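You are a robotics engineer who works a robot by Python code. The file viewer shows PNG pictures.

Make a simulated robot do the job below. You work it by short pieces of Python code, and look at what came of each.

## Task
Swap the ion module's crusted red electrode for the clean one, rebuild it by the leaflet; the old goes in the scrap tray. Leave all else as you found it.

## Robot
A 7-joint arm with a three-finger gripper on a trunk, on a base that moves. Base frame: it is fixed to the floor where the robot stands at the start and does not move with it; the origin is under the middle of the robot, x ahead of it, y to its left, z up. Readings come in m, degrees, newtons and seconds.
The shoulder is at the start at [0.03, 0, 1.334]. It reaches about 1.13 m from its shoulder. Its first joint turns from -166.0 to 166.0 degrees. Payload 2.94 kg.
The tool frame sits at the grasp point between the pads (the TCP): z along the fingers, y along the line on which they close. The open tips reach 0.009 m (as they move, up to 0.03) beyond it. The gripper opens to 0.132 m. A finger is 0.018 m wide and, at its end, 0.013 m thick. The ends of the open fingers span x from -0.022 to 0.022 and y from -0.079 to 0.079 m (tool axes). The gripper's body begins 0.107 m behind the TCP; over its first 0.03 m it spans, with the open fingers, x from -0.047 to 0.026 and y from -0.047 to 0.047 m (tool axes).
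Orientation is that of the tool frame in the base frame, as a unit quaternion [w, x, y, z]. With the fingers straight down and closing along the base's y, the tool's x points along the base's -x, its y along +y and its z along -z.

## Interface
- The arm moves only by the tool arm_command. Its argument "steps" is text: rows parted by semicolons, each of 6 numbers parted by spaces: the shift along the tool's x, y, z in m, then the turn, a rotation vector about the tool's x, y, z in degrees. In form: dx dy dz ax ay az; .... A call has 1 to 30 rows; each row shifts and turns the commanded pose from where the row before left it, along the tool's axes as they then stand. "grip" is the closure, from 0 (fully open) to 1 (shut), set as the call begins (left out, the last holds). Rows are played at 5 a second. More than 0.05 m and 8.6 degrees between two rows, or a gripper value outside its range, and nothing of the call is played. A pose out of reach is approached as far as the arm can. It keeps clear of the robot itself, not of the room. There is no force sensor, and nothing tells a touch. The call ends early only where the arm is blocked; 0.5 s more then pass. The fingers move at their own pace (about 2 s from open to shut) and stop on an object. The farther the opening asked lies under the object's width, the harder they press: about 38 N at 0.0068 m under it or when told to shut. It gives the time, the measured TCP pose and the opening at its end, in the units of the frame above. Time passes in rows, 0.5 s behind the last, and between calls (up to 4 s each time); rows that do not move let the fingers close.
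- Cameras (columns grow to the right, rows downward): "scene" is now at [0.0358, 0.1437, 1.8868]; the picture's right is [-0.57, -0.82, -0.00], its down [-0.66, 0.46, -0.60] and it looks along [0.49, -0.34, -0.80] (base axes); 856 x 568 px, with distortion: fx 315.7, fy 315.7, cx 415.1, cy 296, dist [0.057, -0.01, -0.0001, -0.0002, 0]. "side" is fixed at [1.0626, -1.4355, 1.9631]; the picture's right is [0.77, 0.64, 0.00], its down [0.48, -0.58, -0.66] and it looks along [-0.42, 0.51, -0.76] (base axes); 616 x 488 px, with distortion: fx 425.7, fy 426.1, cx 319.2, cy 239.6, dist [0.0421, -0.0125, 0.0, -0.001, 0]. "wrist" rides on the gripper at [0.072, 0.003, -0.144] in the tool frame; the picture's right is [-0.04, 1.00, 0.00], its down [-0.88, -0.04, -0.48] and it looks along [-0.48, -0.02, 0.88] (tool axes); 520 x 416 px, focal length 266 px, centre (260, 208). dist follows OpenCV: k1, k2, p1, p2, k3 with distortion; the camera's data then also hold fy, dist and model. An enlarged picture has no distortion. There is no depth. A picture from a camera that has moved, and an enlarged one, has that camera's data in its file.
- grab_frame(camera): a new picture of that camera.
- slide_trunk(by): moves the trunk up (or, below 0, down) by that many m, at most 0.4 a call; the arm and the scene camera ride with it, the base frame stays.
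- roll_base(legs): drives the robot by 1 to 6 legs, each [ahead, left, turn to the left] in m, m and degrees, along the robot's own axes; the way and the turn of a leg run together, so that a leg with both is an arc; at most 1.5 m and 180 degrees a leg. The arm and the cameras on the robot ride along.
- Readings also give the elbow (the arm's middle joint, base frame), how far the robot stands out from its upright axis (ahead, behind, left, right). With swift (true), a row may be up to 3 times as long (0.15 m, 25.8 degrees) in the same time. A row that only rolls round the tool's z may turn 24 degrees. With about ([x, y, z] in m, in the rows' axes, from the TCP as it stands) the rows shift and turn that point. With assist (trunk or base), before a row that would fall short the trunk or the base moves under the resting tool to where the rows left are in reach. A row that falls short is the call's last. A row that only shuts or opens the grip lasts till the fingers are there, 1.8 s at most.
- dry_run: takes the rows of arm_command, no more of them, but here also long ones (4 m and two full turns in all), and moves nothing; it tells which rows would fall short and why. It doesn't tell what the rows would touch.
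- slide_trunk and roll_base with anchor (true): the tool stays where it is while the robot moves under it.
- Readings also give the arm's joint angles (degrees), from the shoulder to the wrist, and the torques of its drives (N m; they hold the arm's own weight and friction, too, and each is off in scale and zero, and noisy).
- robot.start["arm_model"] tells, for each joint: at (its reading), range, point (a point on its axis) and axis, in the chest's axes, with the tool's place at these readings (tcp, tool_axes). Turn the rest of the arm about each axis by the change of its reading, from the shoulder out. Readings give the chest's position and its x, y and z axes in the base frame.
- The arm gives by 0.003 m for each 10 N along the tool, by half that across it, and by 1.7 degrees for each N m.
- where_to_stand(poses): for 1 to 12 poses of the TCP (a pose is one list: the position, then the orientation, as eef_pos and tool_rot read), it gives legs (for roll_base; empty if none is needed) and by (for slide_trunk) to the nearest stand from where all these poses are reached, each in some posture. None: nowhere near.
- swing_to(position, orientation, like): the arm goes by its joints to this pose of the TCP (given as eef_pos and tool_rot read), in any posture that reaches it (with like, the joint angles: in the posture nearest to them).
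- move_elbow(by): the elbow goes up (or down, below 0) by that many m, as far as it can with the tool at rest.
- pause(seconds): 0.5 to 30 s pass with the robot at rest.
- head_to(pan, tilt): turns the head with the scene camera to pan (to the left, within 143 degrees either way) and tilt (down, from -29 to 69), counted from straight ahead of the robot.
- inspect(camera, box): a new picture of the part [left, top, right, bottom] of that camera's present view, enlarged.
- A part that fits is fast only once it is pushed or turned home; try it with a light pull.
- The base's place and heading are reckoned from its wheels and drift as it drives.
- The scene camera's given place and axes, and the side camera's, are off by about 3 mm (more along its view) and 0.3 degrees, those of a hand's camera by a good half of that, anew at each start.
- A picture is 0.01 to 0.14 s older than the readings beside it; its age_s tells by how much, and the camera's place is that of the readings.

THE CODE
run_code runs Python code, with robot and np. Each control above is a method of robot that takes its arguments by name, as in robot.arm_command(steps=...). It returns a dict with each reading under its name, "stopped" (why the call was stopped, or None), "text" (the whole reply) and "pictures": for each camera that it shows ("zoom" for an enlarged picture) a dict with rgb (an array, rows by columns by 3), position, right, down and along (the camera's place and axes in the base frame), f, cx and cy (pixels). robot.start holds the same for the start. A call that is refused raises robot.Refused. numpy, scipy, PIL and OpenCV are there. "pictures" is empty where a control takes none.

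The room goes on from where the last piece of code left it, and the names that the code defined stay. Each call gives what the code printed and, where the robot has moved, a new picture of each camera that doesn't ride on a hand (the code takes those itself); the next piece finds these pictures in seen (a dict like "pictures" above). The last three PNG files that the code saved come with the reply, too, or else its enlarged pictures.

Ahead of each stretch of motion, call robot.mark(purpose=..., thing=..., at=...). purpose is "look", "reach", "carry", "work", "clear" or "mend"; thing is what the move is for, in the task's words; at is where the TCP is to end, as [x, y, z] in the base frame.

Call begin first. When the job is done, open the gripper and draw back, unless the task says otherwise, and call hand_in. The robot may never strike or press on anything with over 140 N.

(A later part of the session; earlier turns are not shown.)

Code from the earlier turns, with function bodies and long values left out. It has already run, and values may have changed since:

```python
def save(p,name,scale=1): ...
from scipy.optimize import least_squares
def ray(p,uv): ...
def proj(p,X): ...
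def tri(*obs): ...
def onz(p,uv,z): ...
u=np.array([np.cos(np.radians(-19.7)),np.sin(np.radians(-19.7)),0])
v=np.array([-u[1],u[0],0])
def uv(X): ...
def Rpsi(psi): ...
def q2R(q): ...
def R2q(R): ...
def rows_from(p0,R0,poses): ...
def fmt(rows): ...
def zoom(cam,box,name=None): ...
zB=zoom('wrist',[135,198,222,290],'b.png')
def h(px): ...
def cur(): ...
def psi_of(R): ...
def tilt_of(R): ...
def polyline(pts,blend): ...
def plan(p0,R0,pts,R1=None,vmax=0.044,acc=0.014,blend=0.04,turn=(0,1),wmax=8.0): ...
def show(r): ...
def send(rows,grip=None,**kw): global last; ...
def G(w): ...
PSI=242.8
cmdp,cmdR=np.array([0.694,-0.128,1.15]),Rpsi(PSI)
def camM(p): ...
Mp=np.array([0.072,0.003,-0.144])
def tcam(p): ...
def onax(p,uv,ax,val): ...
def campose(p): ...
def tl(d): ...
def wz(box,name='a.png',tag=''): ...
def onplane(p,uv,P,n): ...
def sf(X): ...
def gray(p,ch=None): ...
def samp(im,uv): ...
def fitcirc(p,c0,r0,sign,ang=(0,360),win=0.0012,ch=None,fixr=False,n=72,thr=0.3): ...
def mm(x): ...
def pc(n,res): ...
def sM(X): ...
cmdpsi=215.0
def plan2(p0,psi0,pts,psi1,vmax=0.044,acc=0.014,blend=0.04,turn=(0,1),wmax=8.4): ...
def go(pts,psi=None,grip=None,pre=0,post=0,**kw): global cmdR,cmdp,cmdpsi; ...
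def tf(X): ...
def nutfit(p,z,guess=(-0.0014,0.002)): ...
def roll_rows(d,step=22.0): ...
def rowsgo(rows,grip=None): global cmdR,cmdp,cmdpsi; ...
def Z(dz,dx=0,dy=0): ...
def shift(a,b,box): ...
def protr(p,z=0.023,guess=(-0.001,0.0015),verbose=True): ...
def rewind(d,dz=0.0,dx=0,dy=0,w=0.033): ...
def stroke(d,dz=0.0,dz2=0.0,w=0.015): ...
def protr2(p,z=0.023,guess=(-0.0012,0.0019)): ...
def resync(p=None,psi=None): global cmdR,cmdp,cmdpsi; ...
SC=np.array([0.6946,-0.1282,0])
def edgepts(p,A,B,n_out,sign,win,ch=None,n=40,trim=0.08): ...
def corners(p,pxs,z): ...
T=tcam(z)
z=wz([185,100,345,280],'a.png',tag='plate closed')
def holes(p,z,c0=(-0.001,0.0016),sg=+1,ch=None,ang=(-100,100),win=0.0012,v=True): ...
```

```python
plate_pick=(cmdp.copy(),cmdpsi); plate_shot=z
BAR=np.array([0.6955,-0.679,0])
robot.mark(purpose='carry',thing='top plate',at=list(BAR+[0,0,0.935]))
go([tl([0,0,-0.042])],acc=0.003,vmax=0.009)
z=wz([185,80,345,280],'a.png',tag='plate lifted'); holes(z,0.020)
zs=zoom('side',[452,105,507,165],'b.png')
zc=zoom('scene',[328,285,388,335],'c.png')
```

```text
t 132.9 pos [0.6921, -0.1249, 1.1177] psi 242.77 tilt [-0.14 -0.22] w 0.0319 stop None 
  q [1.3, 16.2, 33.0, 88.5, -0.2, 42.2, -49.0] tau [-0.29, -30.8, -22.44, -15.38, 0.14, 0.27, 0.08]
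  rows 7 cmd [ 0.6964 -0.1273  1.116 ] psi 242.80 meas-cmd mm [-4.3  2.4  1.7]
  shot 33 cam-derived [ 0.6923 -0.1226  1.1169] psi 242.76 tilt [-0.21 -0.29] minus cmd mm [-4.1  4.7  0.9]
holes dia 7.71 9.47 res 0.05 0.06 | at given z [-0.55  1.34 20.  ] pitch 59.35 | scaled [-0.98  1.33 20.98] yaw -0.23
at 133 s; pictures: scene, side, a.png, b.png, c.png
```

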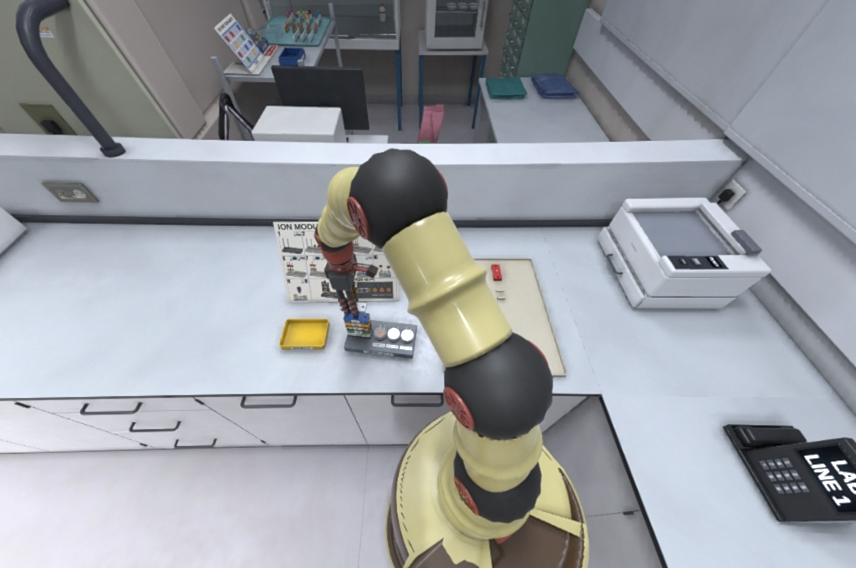

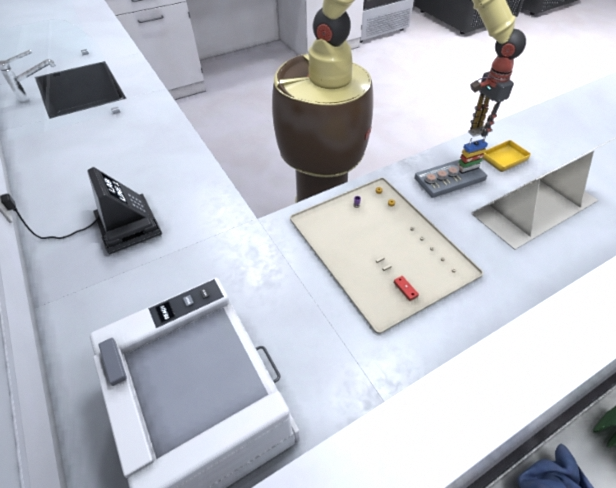

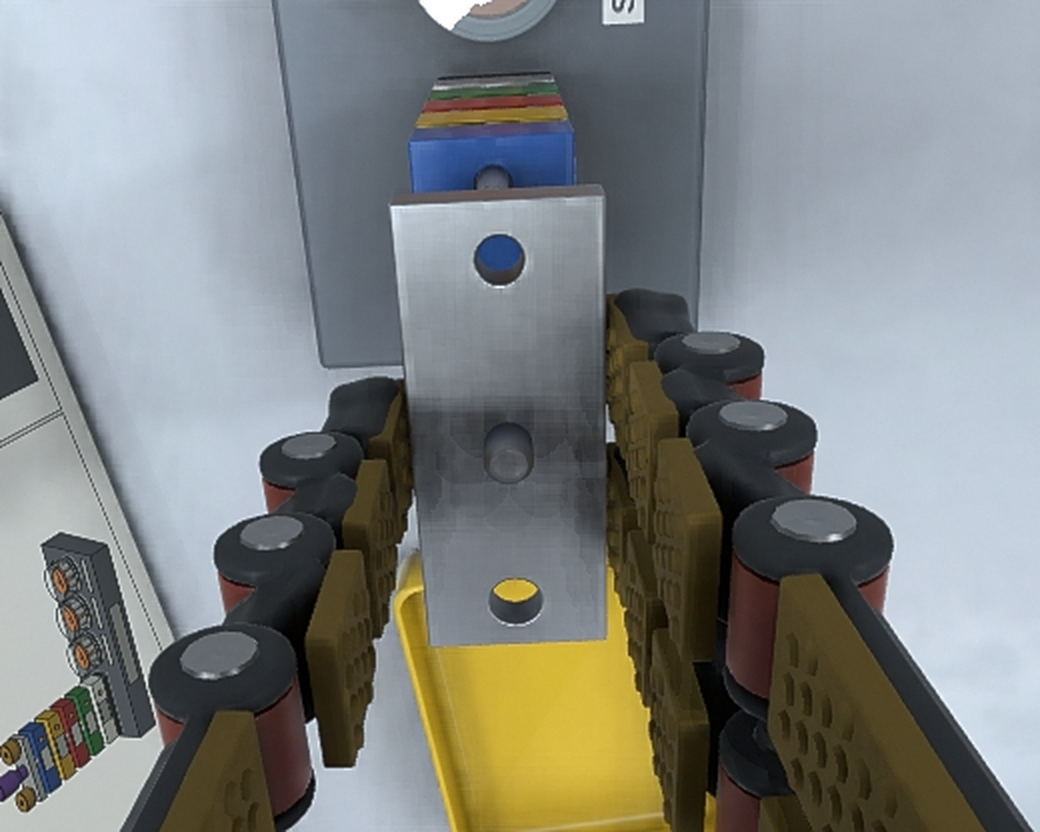

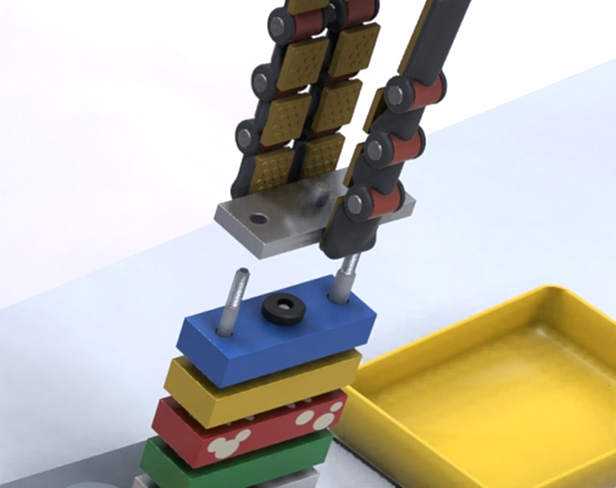

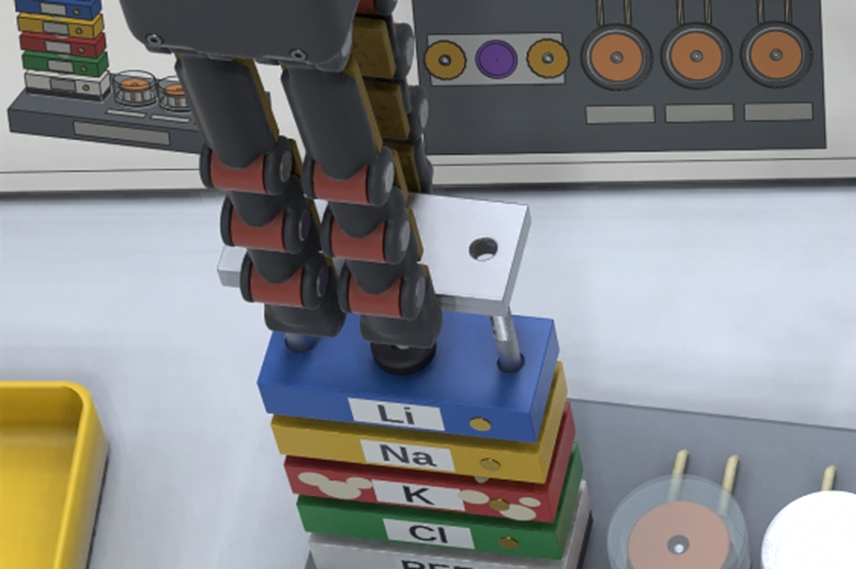

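```python
top=onz(zB,h((581,93)),0.909); o,d=ray(zB,h((593,73))); t=((top-o)[:2]@d[:2])/(d[:2]@d[:2]); print('bar height',mm(top[2]-(o+d*t)[2]))
print('bar len',mm(np.linalg.norm(onz(zB,h((567,122)),0.909)-onz(zB,h((715,200)),0.909))))
top=onz(zB,h((513,548)),0.9165); o,d=ray(zB,h((535,498))); t=((top-o)[:2]@d[:2])/(d[:2]@d[:2]); print('electrode height',mm(top[2]-(o+d*t)[2]))
barc=(onz(zB,h((648,146)),0.909)+onz(zB,h((565,289)),0.909))/2; newc=(onz(zB,h((419,544)),0.9165)+onz(zB,h((302,742.5)),0.9165))/2
print(barc,newc,uv(newc-barc))
go([[0.688,-0.19,1.125],[0.70,-0.64,1.02],[barc[0]+0.002,barc[1]-0.002,0.96]],psi=160.3,turn=(0.0,1),blend=0.07,acc=0.01)
z=wz([185,100,345,345],'a.png',tag='plate above bars'); holes(z,0.020)
zs=zoom('side',[355,225,430,305],'b.png')
```

```text
bar height 7.74
bar len 29.15
electrode height 15.42
[ 0.6954 -0.6787  0.909 ] [ 0.7988 -0.7155  0.9165] [0.1097 0.0002 0.0075]
t 137.4 pos [0.6961, -0.6796, 0.9624] psi 160.55 tilt [ 0.21 -0.15] w 0.0319 stop None 
  q [51.8, 45.2, 29.3, 63.8, 0.0, 41.1, -17.3] tau [0.18, -40.74, -24.18, -15.89, 0.29, 0.09, 0.25]
  rows 17 cmd [ 0.6974 -0.6807  0.96  ] psi 160.30 meas-cmd mm [-1.3  1.1  2.4]
  shot 34 cam-derived [ 0.698  -0.6778  0.9608] psi 160.52 tilt [ 0.16 -0.17] minus cmd mm [0.6 2.9 0.8]
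holes dia 7.76 9.48 res 0.04 0.05 | at given z [ 0.77  1.41 20.  ] pitch 58.27 | scaled [-0.97  1.37 24.02] yaw -0.11
at 137 s; pictures: scene, side, a.png, b.png
```

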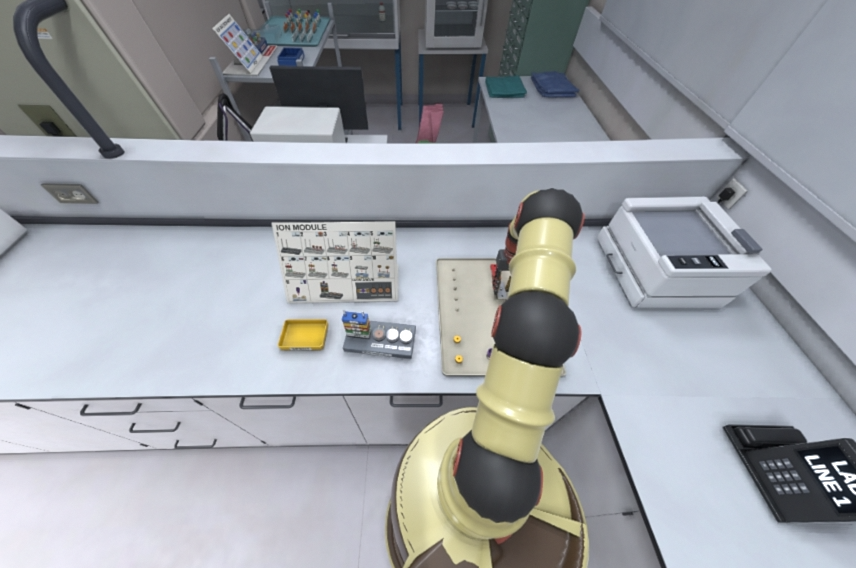

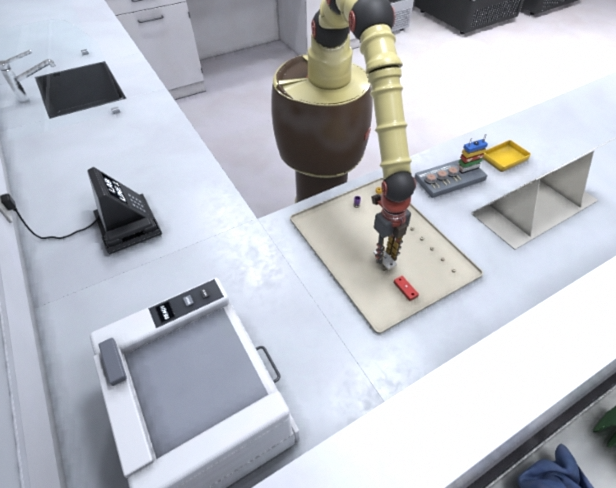

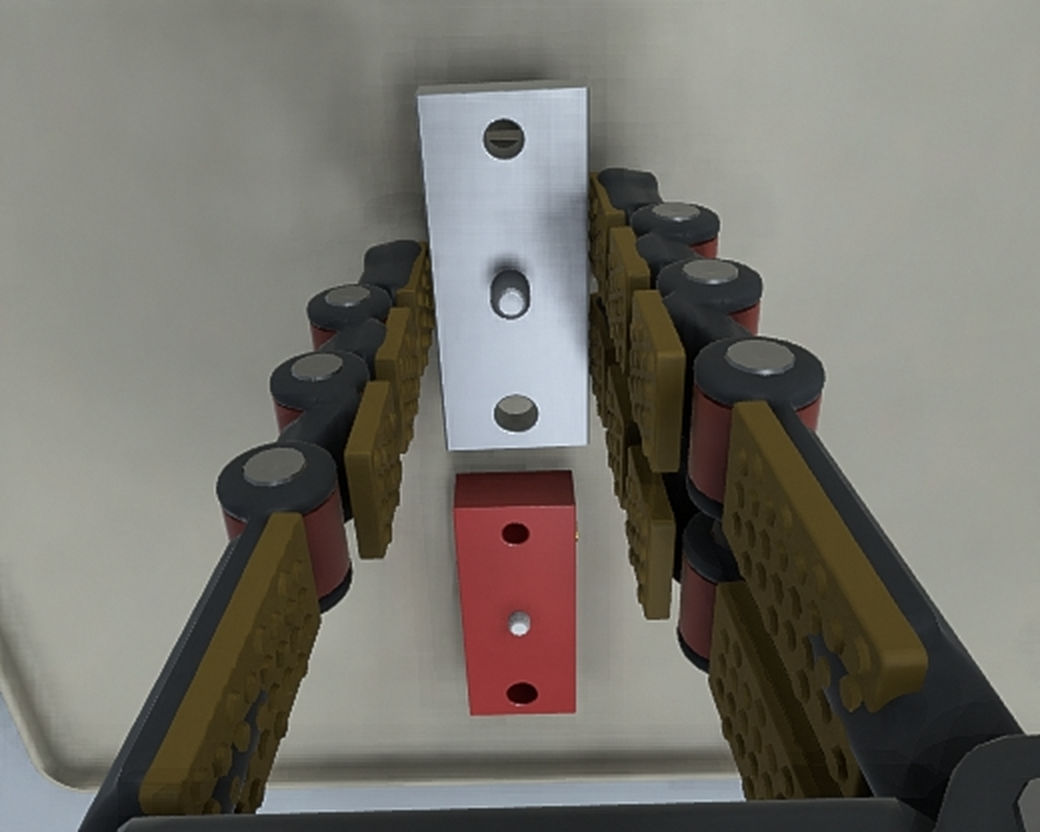

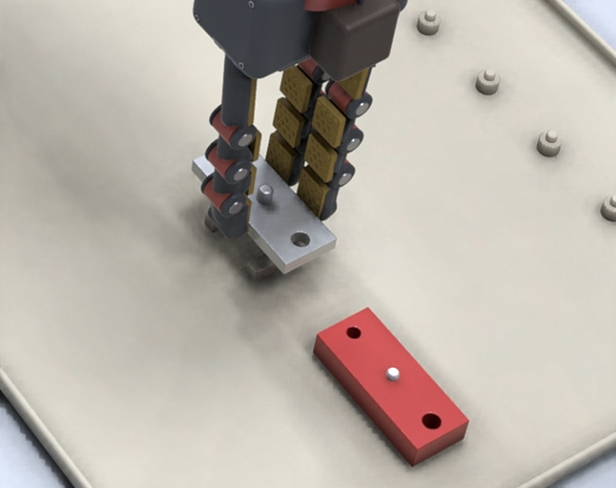

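```python
z2_=wz([205,130,325,250],'a.png',tag='plate grip detail')
z=wz([185,100,345,345],None); holes(z,0.024)
T=tcam(z)
for zz_ in (0.044,0.046):
    corners(T,[(454,508),(576,504),(576,712),(470,715)],zz_)
    a=fitcirc(T,onz(T,h((515,533)),zz_),0.00387,+1,ang=(-100,100)); b=fitcirc(T,onz(T,h((521.5,692.5)),zz_),0.00468,+1,ang=(-100,100)); print(mm((a[0]+b[0])/2),mm(np.linalg.norm(a[0]-b[0])))
corners(T,[(417,95),(589,87),(588,444),(448,449)],0.024)
zc=zoom('side',[372,245,402,280],'b.png')
```

```text
shot 35 cam-derived [ 0.698  -0.6778  0.9608] psi 160.52 tilt [ 0.16 -0.17] minus cmd mm [0.6 2.9 0.8]
  shot 36 cam-derived [ 0.698  -0.6778  0.9608] psi 160.52 tilt [ 0.16 -0.17] minus cmd mm [0.6 2.9 0.8]
holes dia 7.77 9.49 res 0.04 0.07 | at given z [-0.97  1.37 24.  ] pitch 59.7 | scaled [-0.97  1.37 24.  ] yaw -0.1
centre [-109.68   -0.35   44.  ] L 77.22 W 31.57 31.75 yaw 0.35
[-109.96   -0.39   44.  ] 59.83
centre [-111.61   -0.39   46.  ] L 78.04 W 31.91 32.09 yaw 0.35
[-111.9    -0.43   46.  ] 60.47
centre [-0.83  1.5  24.  ] L 77.25 W 31.27 31.16 yaw 0.01
at 137 s; pictures: a.png, b.png
```

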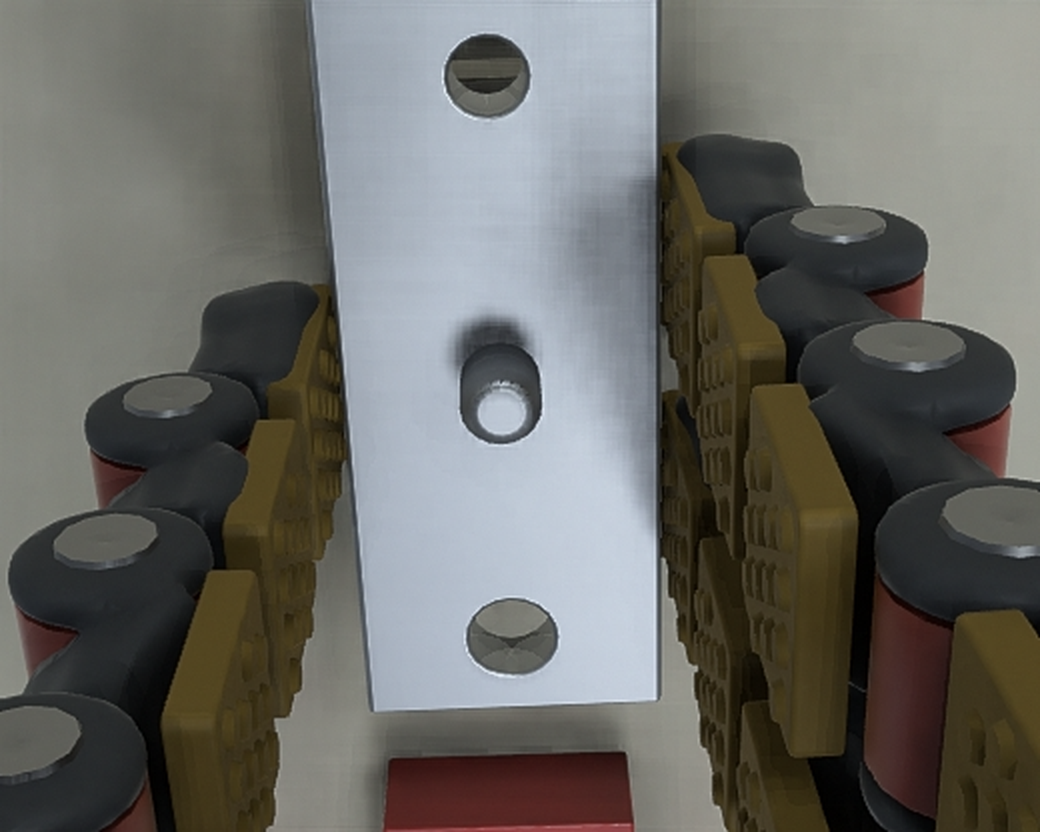

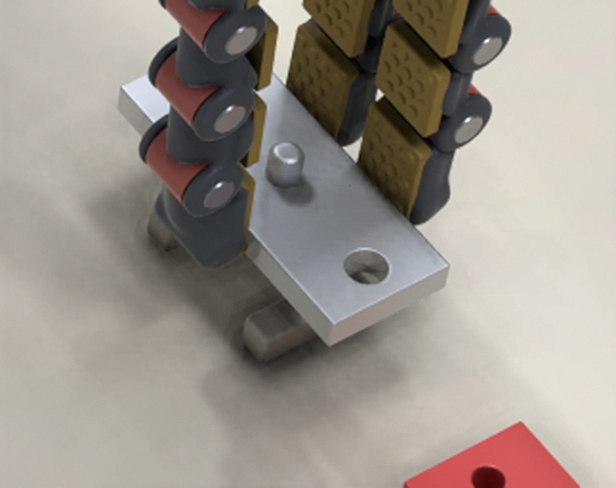

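```python
go([tl([0.0009,-0.0012,0.020])],acc=0.005,vmax=0.009,grip=1.0)
z2_=wz([205,130,325,250],'a.png',tag='plate on bars')
z=wz([185,100,345,345],None); holes(z,0.024)
T=tcam(z)
a=fitcirc(T,[-0.0809,0.0008,0.024],0.00387,+1,ang=(-100,100),win=0.002); b=fitcirc(T,[-0.1406,0.0005,0.024],0.00468,+1,ang=(-100,100),win=0.002); print(mm((a[0]+b[0])/2),mm(np.linalg.norm(a[0]-b[0])),mm(a[1]),mm(b[1]))
zc=zoom('side',[372,245,402,280],'b.png')
```

```text
t 138.6 pos [0.6952, -0.679, 0.9435] psi 160.55 tilt [ 0.21 -0.15] w 0.0319 stop None 
  q [51.9, 47.0, 29.4, 62.8, 0.2, 40.2, -17.5] tau [1.59, -39.91, -20.69, -13.0, 0.08, 0.23, 0.15]
  rows 4 cmd [ 0.6961 -0.6815  0.94  ] psi 160.30 meas-cmd mm [-0.9  2.5  3.5]
  shot 37 cam-derived [ 0.6947 -0.6789  0.9429] psi 160.49 tilt [ 0.08 -0.06] minus cmd mm [-1.5  2.6  2.9]
  shot 38 cam-derived [ 0.6947 -0.6789  0.9429] psi 160.49 tilt [ 0.08 -0.06] minus cmd mm [-1.5  2.6  2.9]
holes dia 7.69 9.53 res 0.05 0.06 | at given z [-1.03  1.37 24.  ] pitch 59.86 | scaled [-0.84  1.38 23.55] yaw -0.12
[-109.27    0.49   24.  ] 59.17 3.55 4.43
at 139 s; pictures: scene, side, a.png, b.png
```

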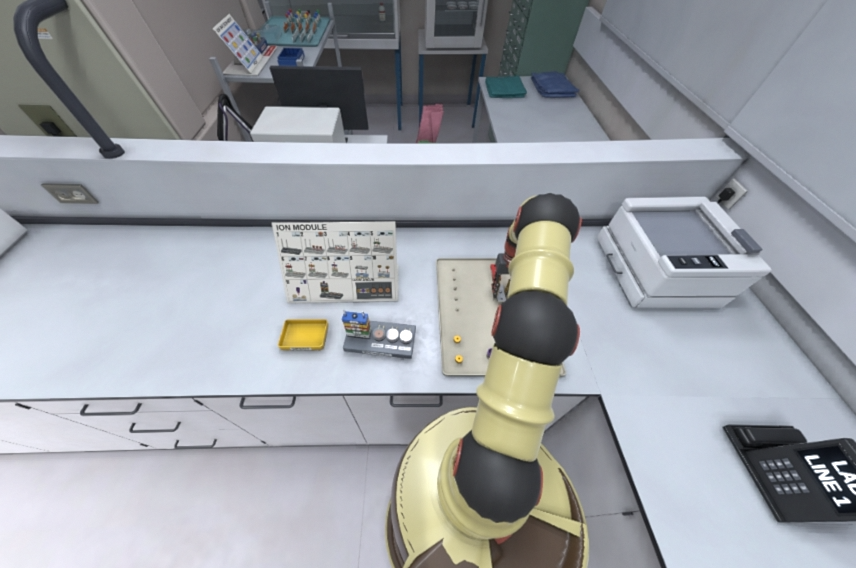

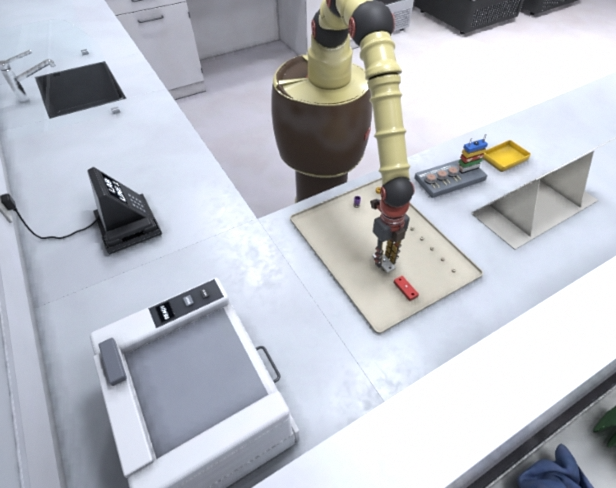

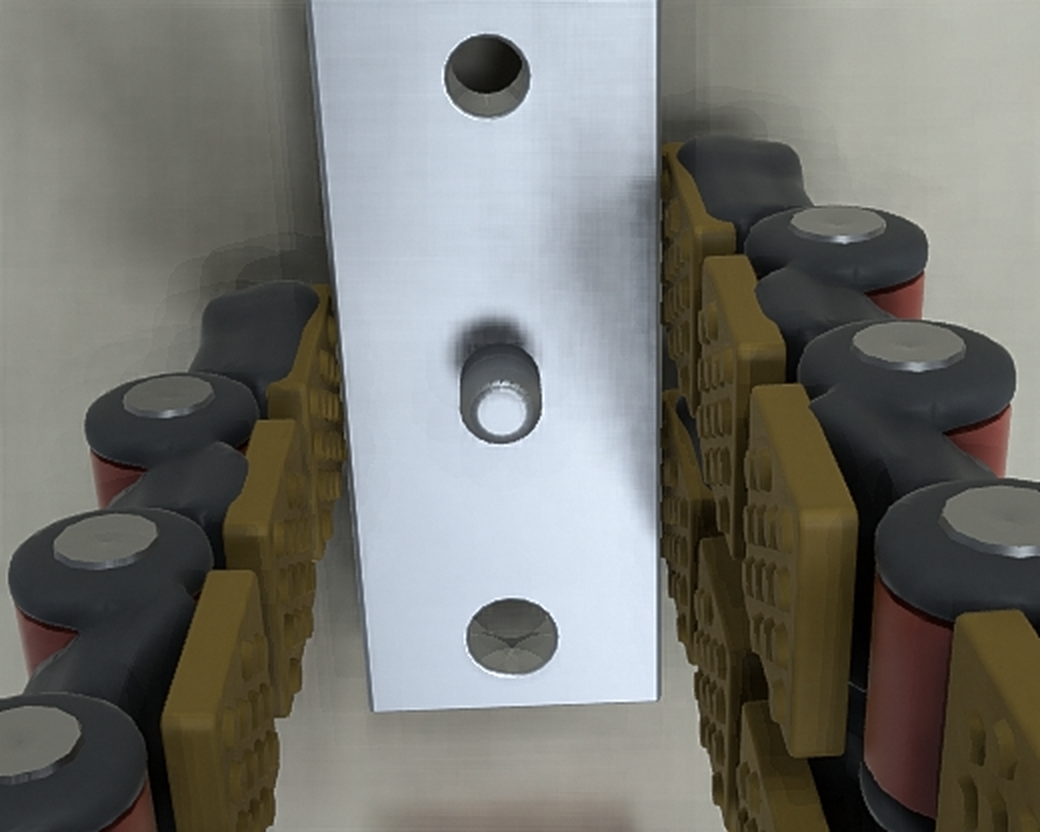

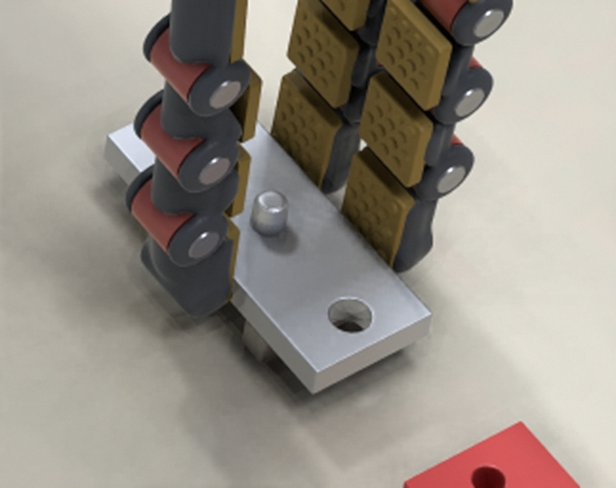

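```python
robot.mark(purpose='clear',thing='top plate',at=list(tl([0,0,-0.05])))
plate_rest=(cmdp.copy(),cmdpsi)
send([Z(0)],grip=G(0.047))
z=wz([185,100,345,345],'b.png',tag='plate released'); holes(z,0.024); plate_rest_shot=z
zNew=wz([215,215,320,330],'c.png',tag='new electrode from plate rest')
SC=np.array([plate_pick[0][0],plate_pick[0][1],0])
robot.mark(purpose='reach',thing='blue Li electrode',at=list(SC+[0,0,1.057]))
go([tl([0,0,-0.07]),[0.69,-0.23,1.13],SC+[0,0,1.135],SC+[0,0,1.057]],psi=PSI,turn=(0.03,0.97),blend=0.05,acc=0.008)
z=wz([185,100,345,290],'a.png',tag='at Li open'); holes(z,0.016)
```

```text
t 139.6 pos [0.6949, -0.68, 0.9415] psi 160.42 tilt [ 0.23 -0.04] w 0.0474 stop None 
  q [52.0, 47.1, 29.5, 62.8, 0.2, 40.1, -17.6] tau [0.43, -41.1, -21.78, -14.81, 0.06, 0.08, 0.33]
  shot 39 cam-derived [ 0.6943 -0.6792  0.9423] psi 160.50 tilt [0.19 0.03] minus cmd mm [-1.8  2.4  2.3]
holes dia 7.68 9.55 res 0.05 0.07 | at given z [-2.54  1.81 24.  ] pitch 60.59 | scaled [-1.45  1.83 21.54] yaw -0.08
  shot 40 cam-derived [ 0.6943 -0.6792  0.9423] psi 160.50 tilt [0.19 0.03] minus cmd mm [-1.8  2.4  2.3]
t 145.0 pos [0.6937, -0.1257, 1.0581] psi 243.03 tilt [ 0.18 -0.29] w 0.0474 stop None 
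  q [1.4, 20.4, 35.8, 87.2, -0.3, 36.1, -49.0] tau [-0.77, -32.38, -21.26, -14.33, 0.07, 0.18, 0.15]
  rows 21 cmd [ 0.6964 -0.1273  1.057 ] psi 242.80 meas-cmd mm [-2.7  1.6  1.1]
  shot 41 cam-derived [ 0.6939 -0.1262  1.0569] psi 242.96 tilt [ 0.22 -0.38] minus cmd mm [-2.5  1.1 -0.1]
holes dia 7.93 9.73 res 0.05 0.08 | at given z [ 0.32  0.66 16.  ] pitch 59.22 | scaled [-0.26  0.64 17.29] yaw -0.22
at 145 s; pictures: scene, side, b.png, c.png, a.png
```

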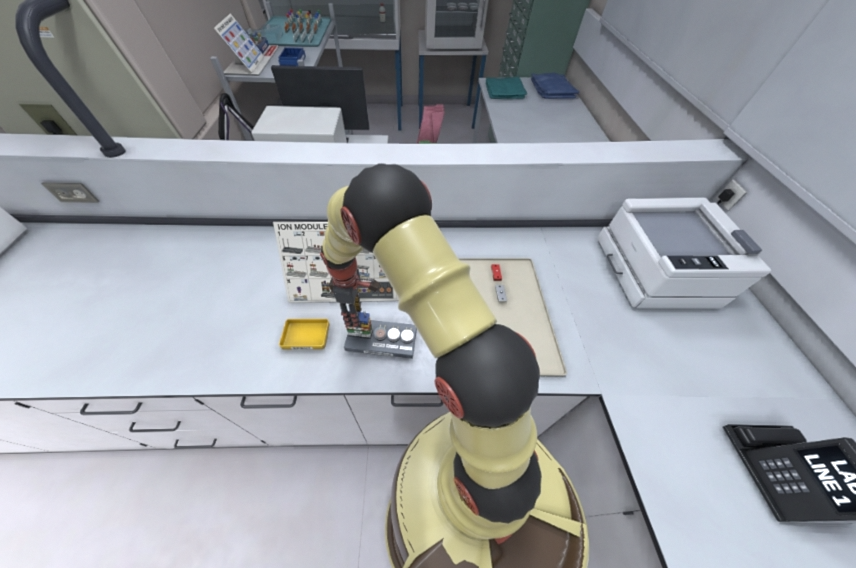

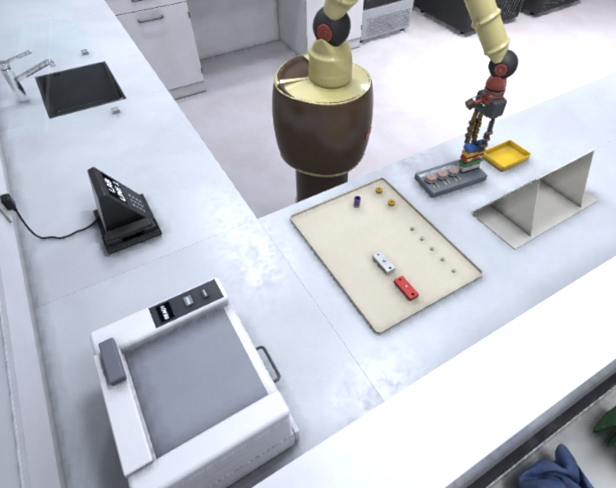

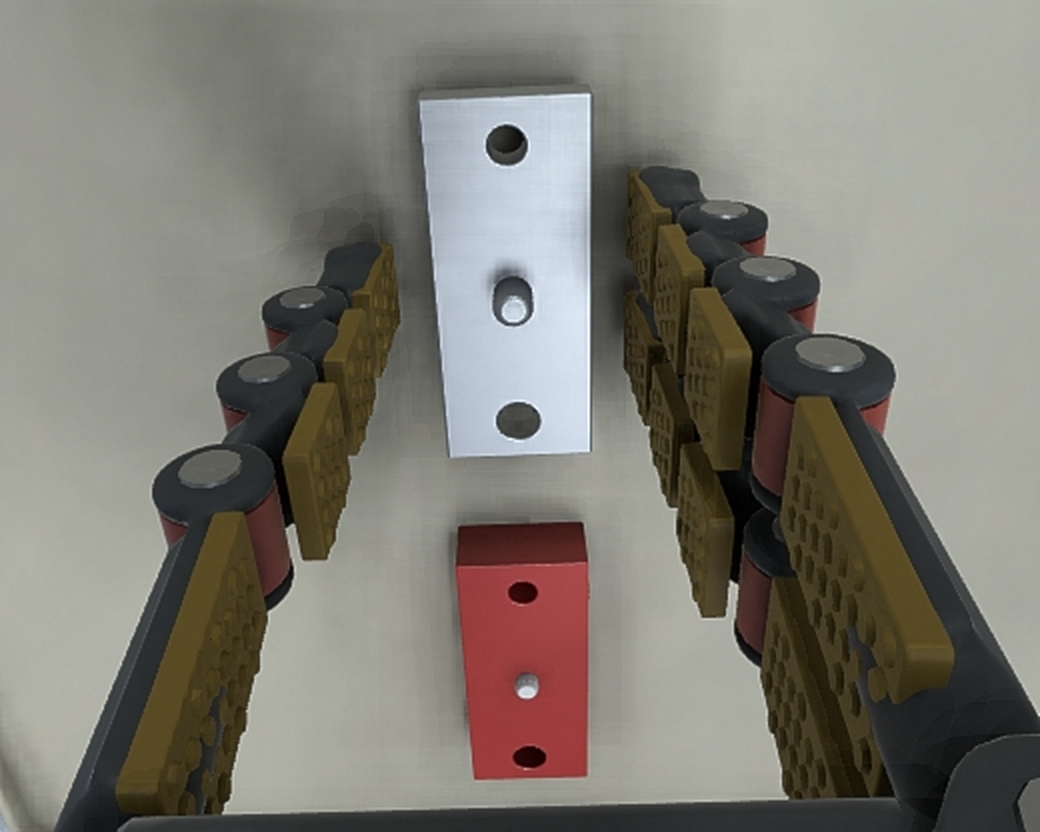

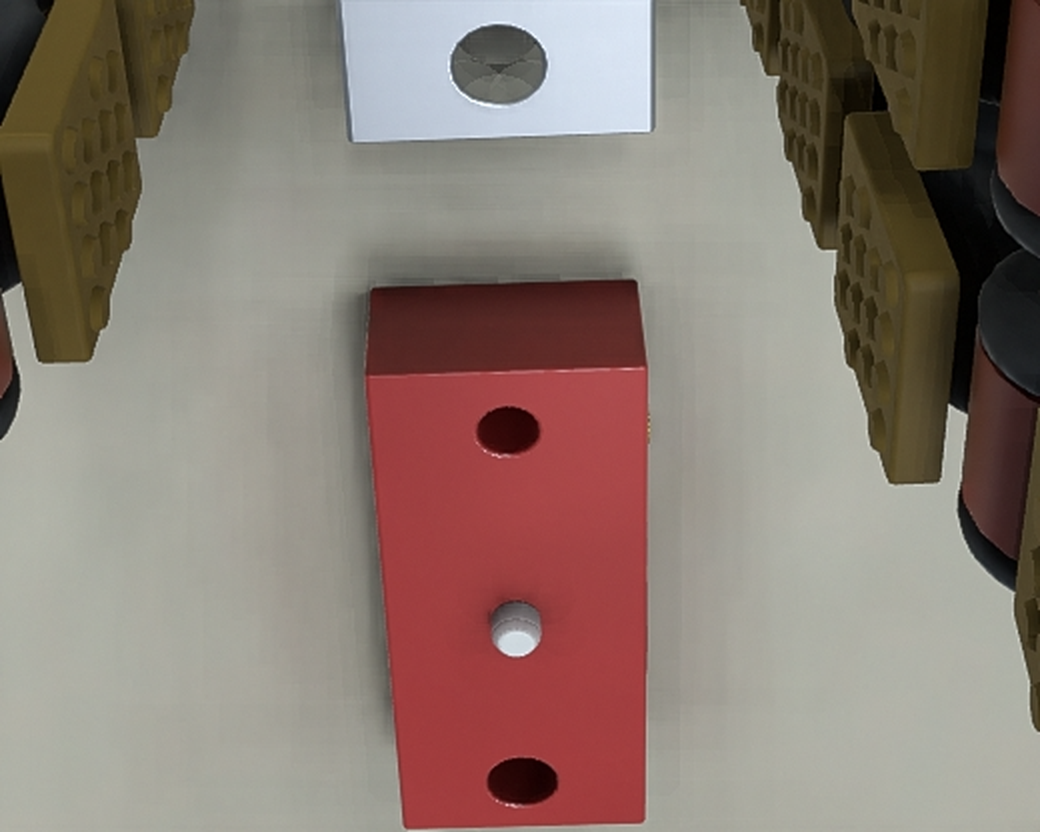

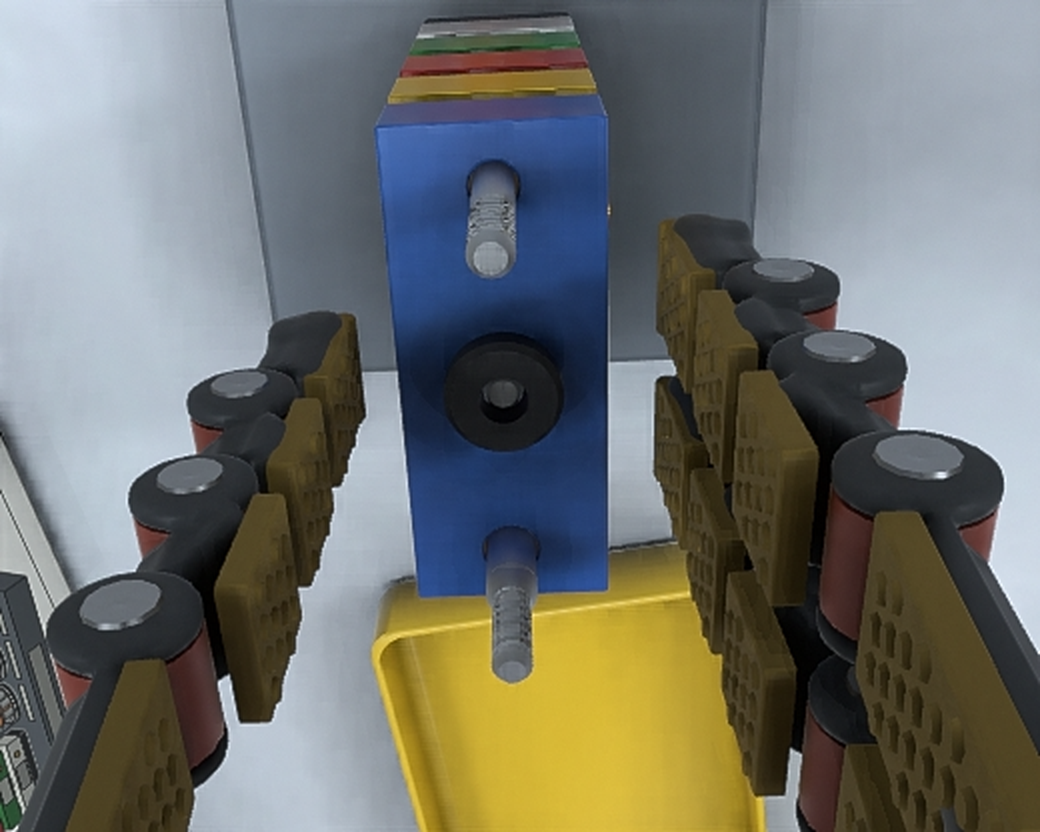

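```python
rowsgo([Z(0.0005,0.0005,-0.0007),Z(0),Z(0),Z(0)],grip=1.0)
z=wz([185,100,345,290],'c.png',tag='Li closed'); holes(z,0.016); Li_shot=z
Li_pick=(cmdp.copy(),cmdpsi)
PLi=0.715*u-0.325*v
robot.mark(purpose='carry',thing='blue Li electrode',at=list(PLi+[0,0,0.933]))
go([tl([0,0,-0.06])],acc=0.003,vmax=0.011)
z=wz([185,80,345,290],'a.png',tag='Li lifted'); holes(z,0.016)
zs=zoom('side',[452,105,507,165],'b.png')
```

```text
t 146.7 pos [0.694, -0.1245, 1.0568] psi 243.03 tilt [ 0.02 -0.26] w 0.0322 stop None 
  q [1.4, 20.6, 35.8, 87.1, -0.4, 36.3, -49.0] tau [0.29, -30.56, -21.09, -13.56, 0.14, 0.22, 0.23]
  rows 4 cmd [ 0.6968 -0.1281  1.0565] psi 242.80 meas-cmd mm [-2.8  3.6  0.3] dpsi 0.23
  shot 42 cam-derived [ 0.6936 -0.1247  1.0555] psi 243.00 tilt [ 0.08 -0.4 ] minus cmd mm [-3.2  3.4 -1. ]
holes dia 7.81 9.64 res 0.07 0.04 | at given z [-0.99  1.32 16.  ] pitch 59.49 | scaled [-1.24  1.31 16.56] yaw -0.22
t 148.9 pos [0.6937, -0.1268, 1.1172] psi 243.09 tilt [-0.02 -0.41] w 0.0322 stop None 
  q [1.4, 16.2, 33.2, 88.4, -0.4, 42.0, -49.0] tau [-1.25, -30.43, -21.44, -15.12, 0.04, 0.12, 0.37]
  rows 9 cmd [ 0.6968 -0.1281  1.1165] psi 242.80 meas-cmd mm [-3.1  1.3  0.7]
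  shot 43 cam-derived [ 0.6941 -0.1258  1.1153] psi 242.92 tilt [ 0.03 -0.52] minus cmd mm [-2.7  2.3 -1.2]
holes dia 7.51 9.21 res 0.07 0.08 | at given z [-0.76  1.31 16.  ] pitch 60.04 | scaled [-0.34  1.31 15.09] yaw -0.08
at 149 s; pictures: scene, side, c.png, a.png, b.png
```

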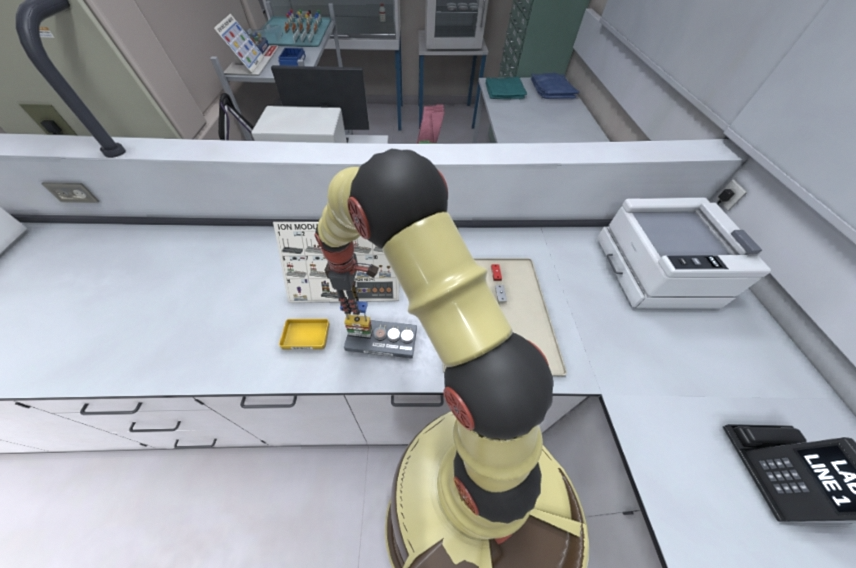

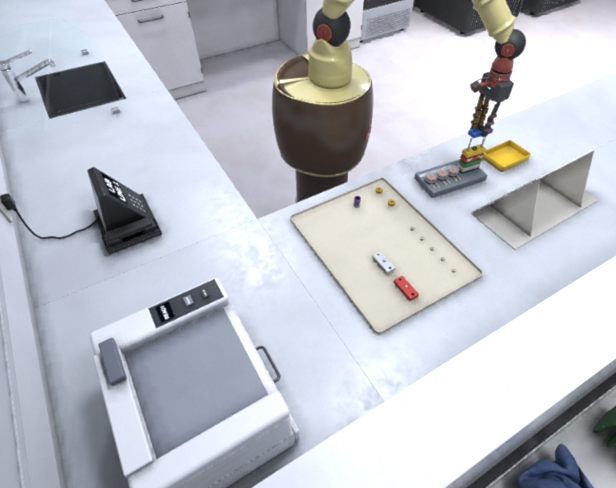

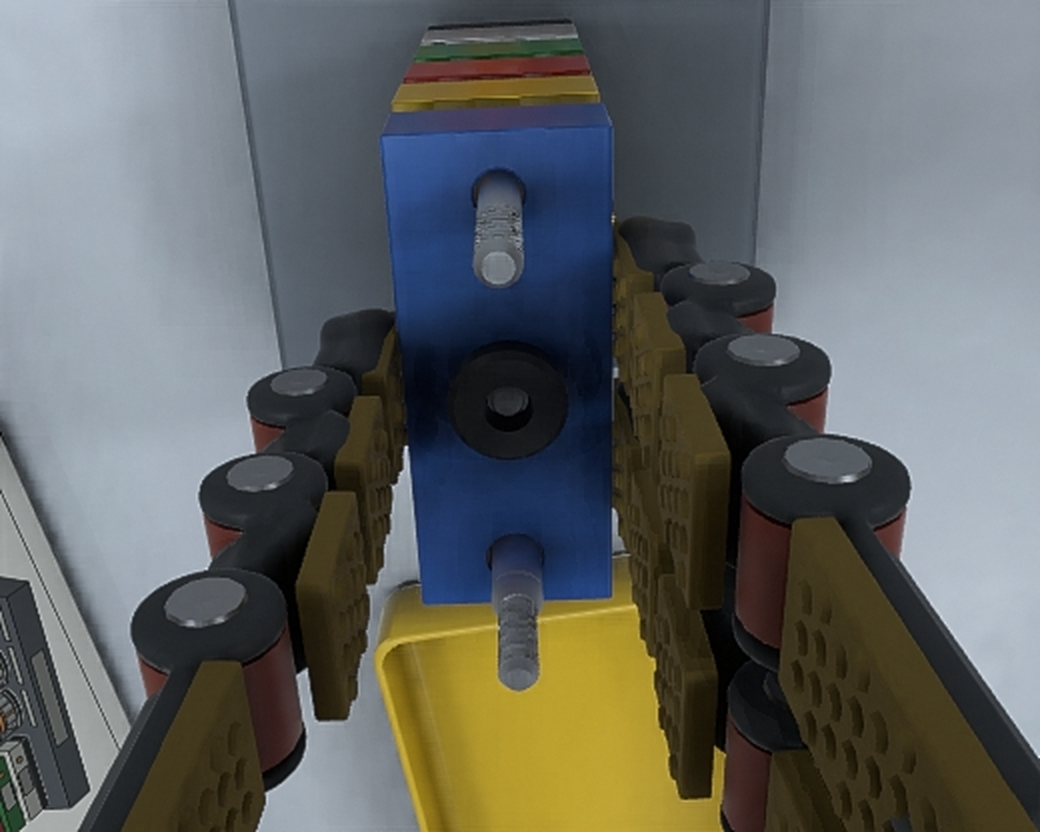

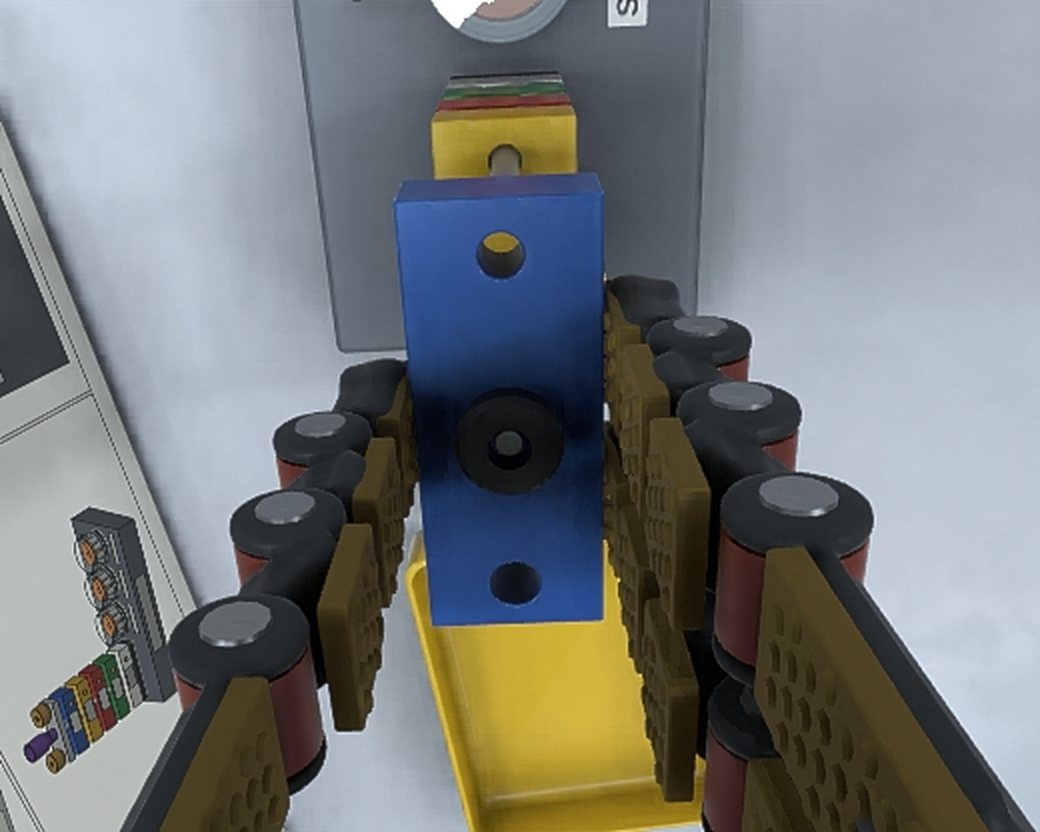

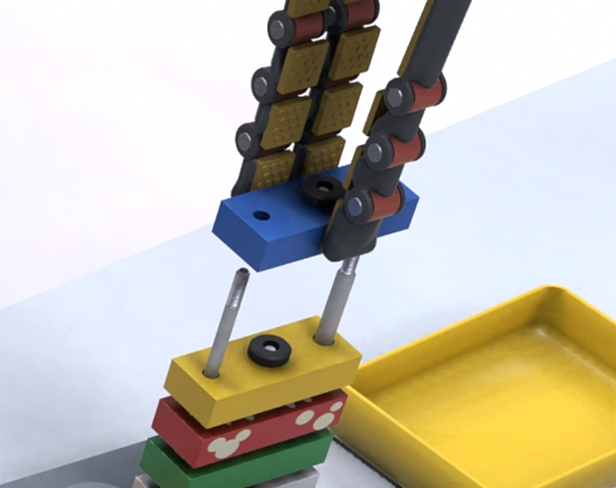

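```python
def rectfit(p,c0,yaw0=0.0,L=0.0771,W=0.0312,ch=None,win=0.0015,near=True,v=True):
    """top face of an electrode in the tool frame; the depth follows from its width and length"""
    T=tcam(p); c=np.array(c0,float); yaw=np.radians(yaw0)
    for it in range(3):
        a=np.array([np.cos(yaw),np.sin(yaw),0]); b=np.array([-a[1],a[0],0]); E=[]
        for s in (1,-1):
            for x0,x1 in ((0.0375,0.026),(-0.030,-0.0375)) if s>0 else ((0.0375,0.014),(-0.02,-0.0375)):
                Q,sv=edgepts(T,c+a*x0+b*s*W/2,c+a*x1+b*s*W/2,b*s,0,win,ch,n=14); E.append(('y',s,Q))
        for s in ((1,-1) if near else (-1,)):
            for y0,y1 in ((-0.015,-0.006),(0.006,0.015)):
                Q,sv=edgepts(T,c+a*s*L/2+b*y0,c+a*s*L/2+b*y1,a*s,0,win,ch,n=10); E.append(('x',s,Q))
        z0=c[2]
        def f(x):
            sc=(x[2]-Mp[2])/(z0-Mp[2]); a=np.array([np.cos(x[3]),np.sin(x[3]),0]); b=np.array([-a[1],a[0],0]); out=[]
            for k,s,Q in E:
                D=Mp+(Q-Mp)*sc-x[:3]
                out.append(D@b-s*W/2 if k=='y' else D@a-s*L/2)
            return np.concatenate(out)
        sol=least_squares(f,np.r_[c,yaw],loss='cauchy',f_scale=0.0001,x_scale=[1e-3,1e-3,1e-3,1e-2]); c=sol.x[:3]; yaw=sol.x[3]; win=max(win*0.5,0.0005)
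    if v: print('rect',mm(c),'yaw %.2f'%np.degrees(yaw),'res',mm(np.median(np.abs(sol.fun))),mm(np.percentile(np.abs(sol.fun),80)))
    return c,np.degrees(yaw)
rectfit(Li_shot,[-0.001,0.0013,0.0165]); rectfit(z,[-0.001,0.0013,0.0165]); rectfit(plate_shot,[-0.0008,0.0014,0.02]); rectfit(plate_rest_shot,[-0.0014,0.0018,0.0215]); rectfit(plate_rest_shot,[-0.111,0.0008,0.024],win=0.003)
go([[0.688,-0.18,1.122],PLi+[0,0,1.02],PLi+[0,0,0.9335]],blend=0.06,acc=0.007)
z=wz([185,100,345,290],'a.png',tag='Li on mat'); rectfit(z,[-0.001,0.0013,0.0165])
```

```text
rect [-1.1   1.41 16.48] yaw 0.02 res 0.11 0.23
rect [-1.04  1.08 16.47] yaw -0.25 res 0.12 0.31
rect [-0.69  1.5  19.34] yaw -0.35 res 0.08 0.24
rect [-1.39  1.85 21.93] yaw -0.14 res 0.09 0.31
rect [-109.35    1.11   21.53] yaw 0.04 res 0.16 0.42
t 153.7 pos [0.5633, -0.5455, 0.9353] psi 243.09 tilt [-0.08 -0.32] w 0.0322 stop None 
  q [48.8, 25.6, 44.1, 89.4, -0.3, 20.5, -96.5] tau [-0.64, -29.29, -17.97, -8.6, -0.02, 0.37, 0.27]
  rows 18 cmd [ 0.5636 -0.547   0.9335] psi 242.80 meas-cmd mm [-0.3  1.5  1.8]
  shot 44 cam-derived [ 0.562  -0.5445  0.9357] psi 242.98 tilt [ 0.08 -0.34] minus cmd mm [-1.6  2.5  2.2]
rect [-1.23  1.12 16.75] yaw -0.45 res 0.1 0.3
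at 154 s; pictures: scene, side, a.png
```

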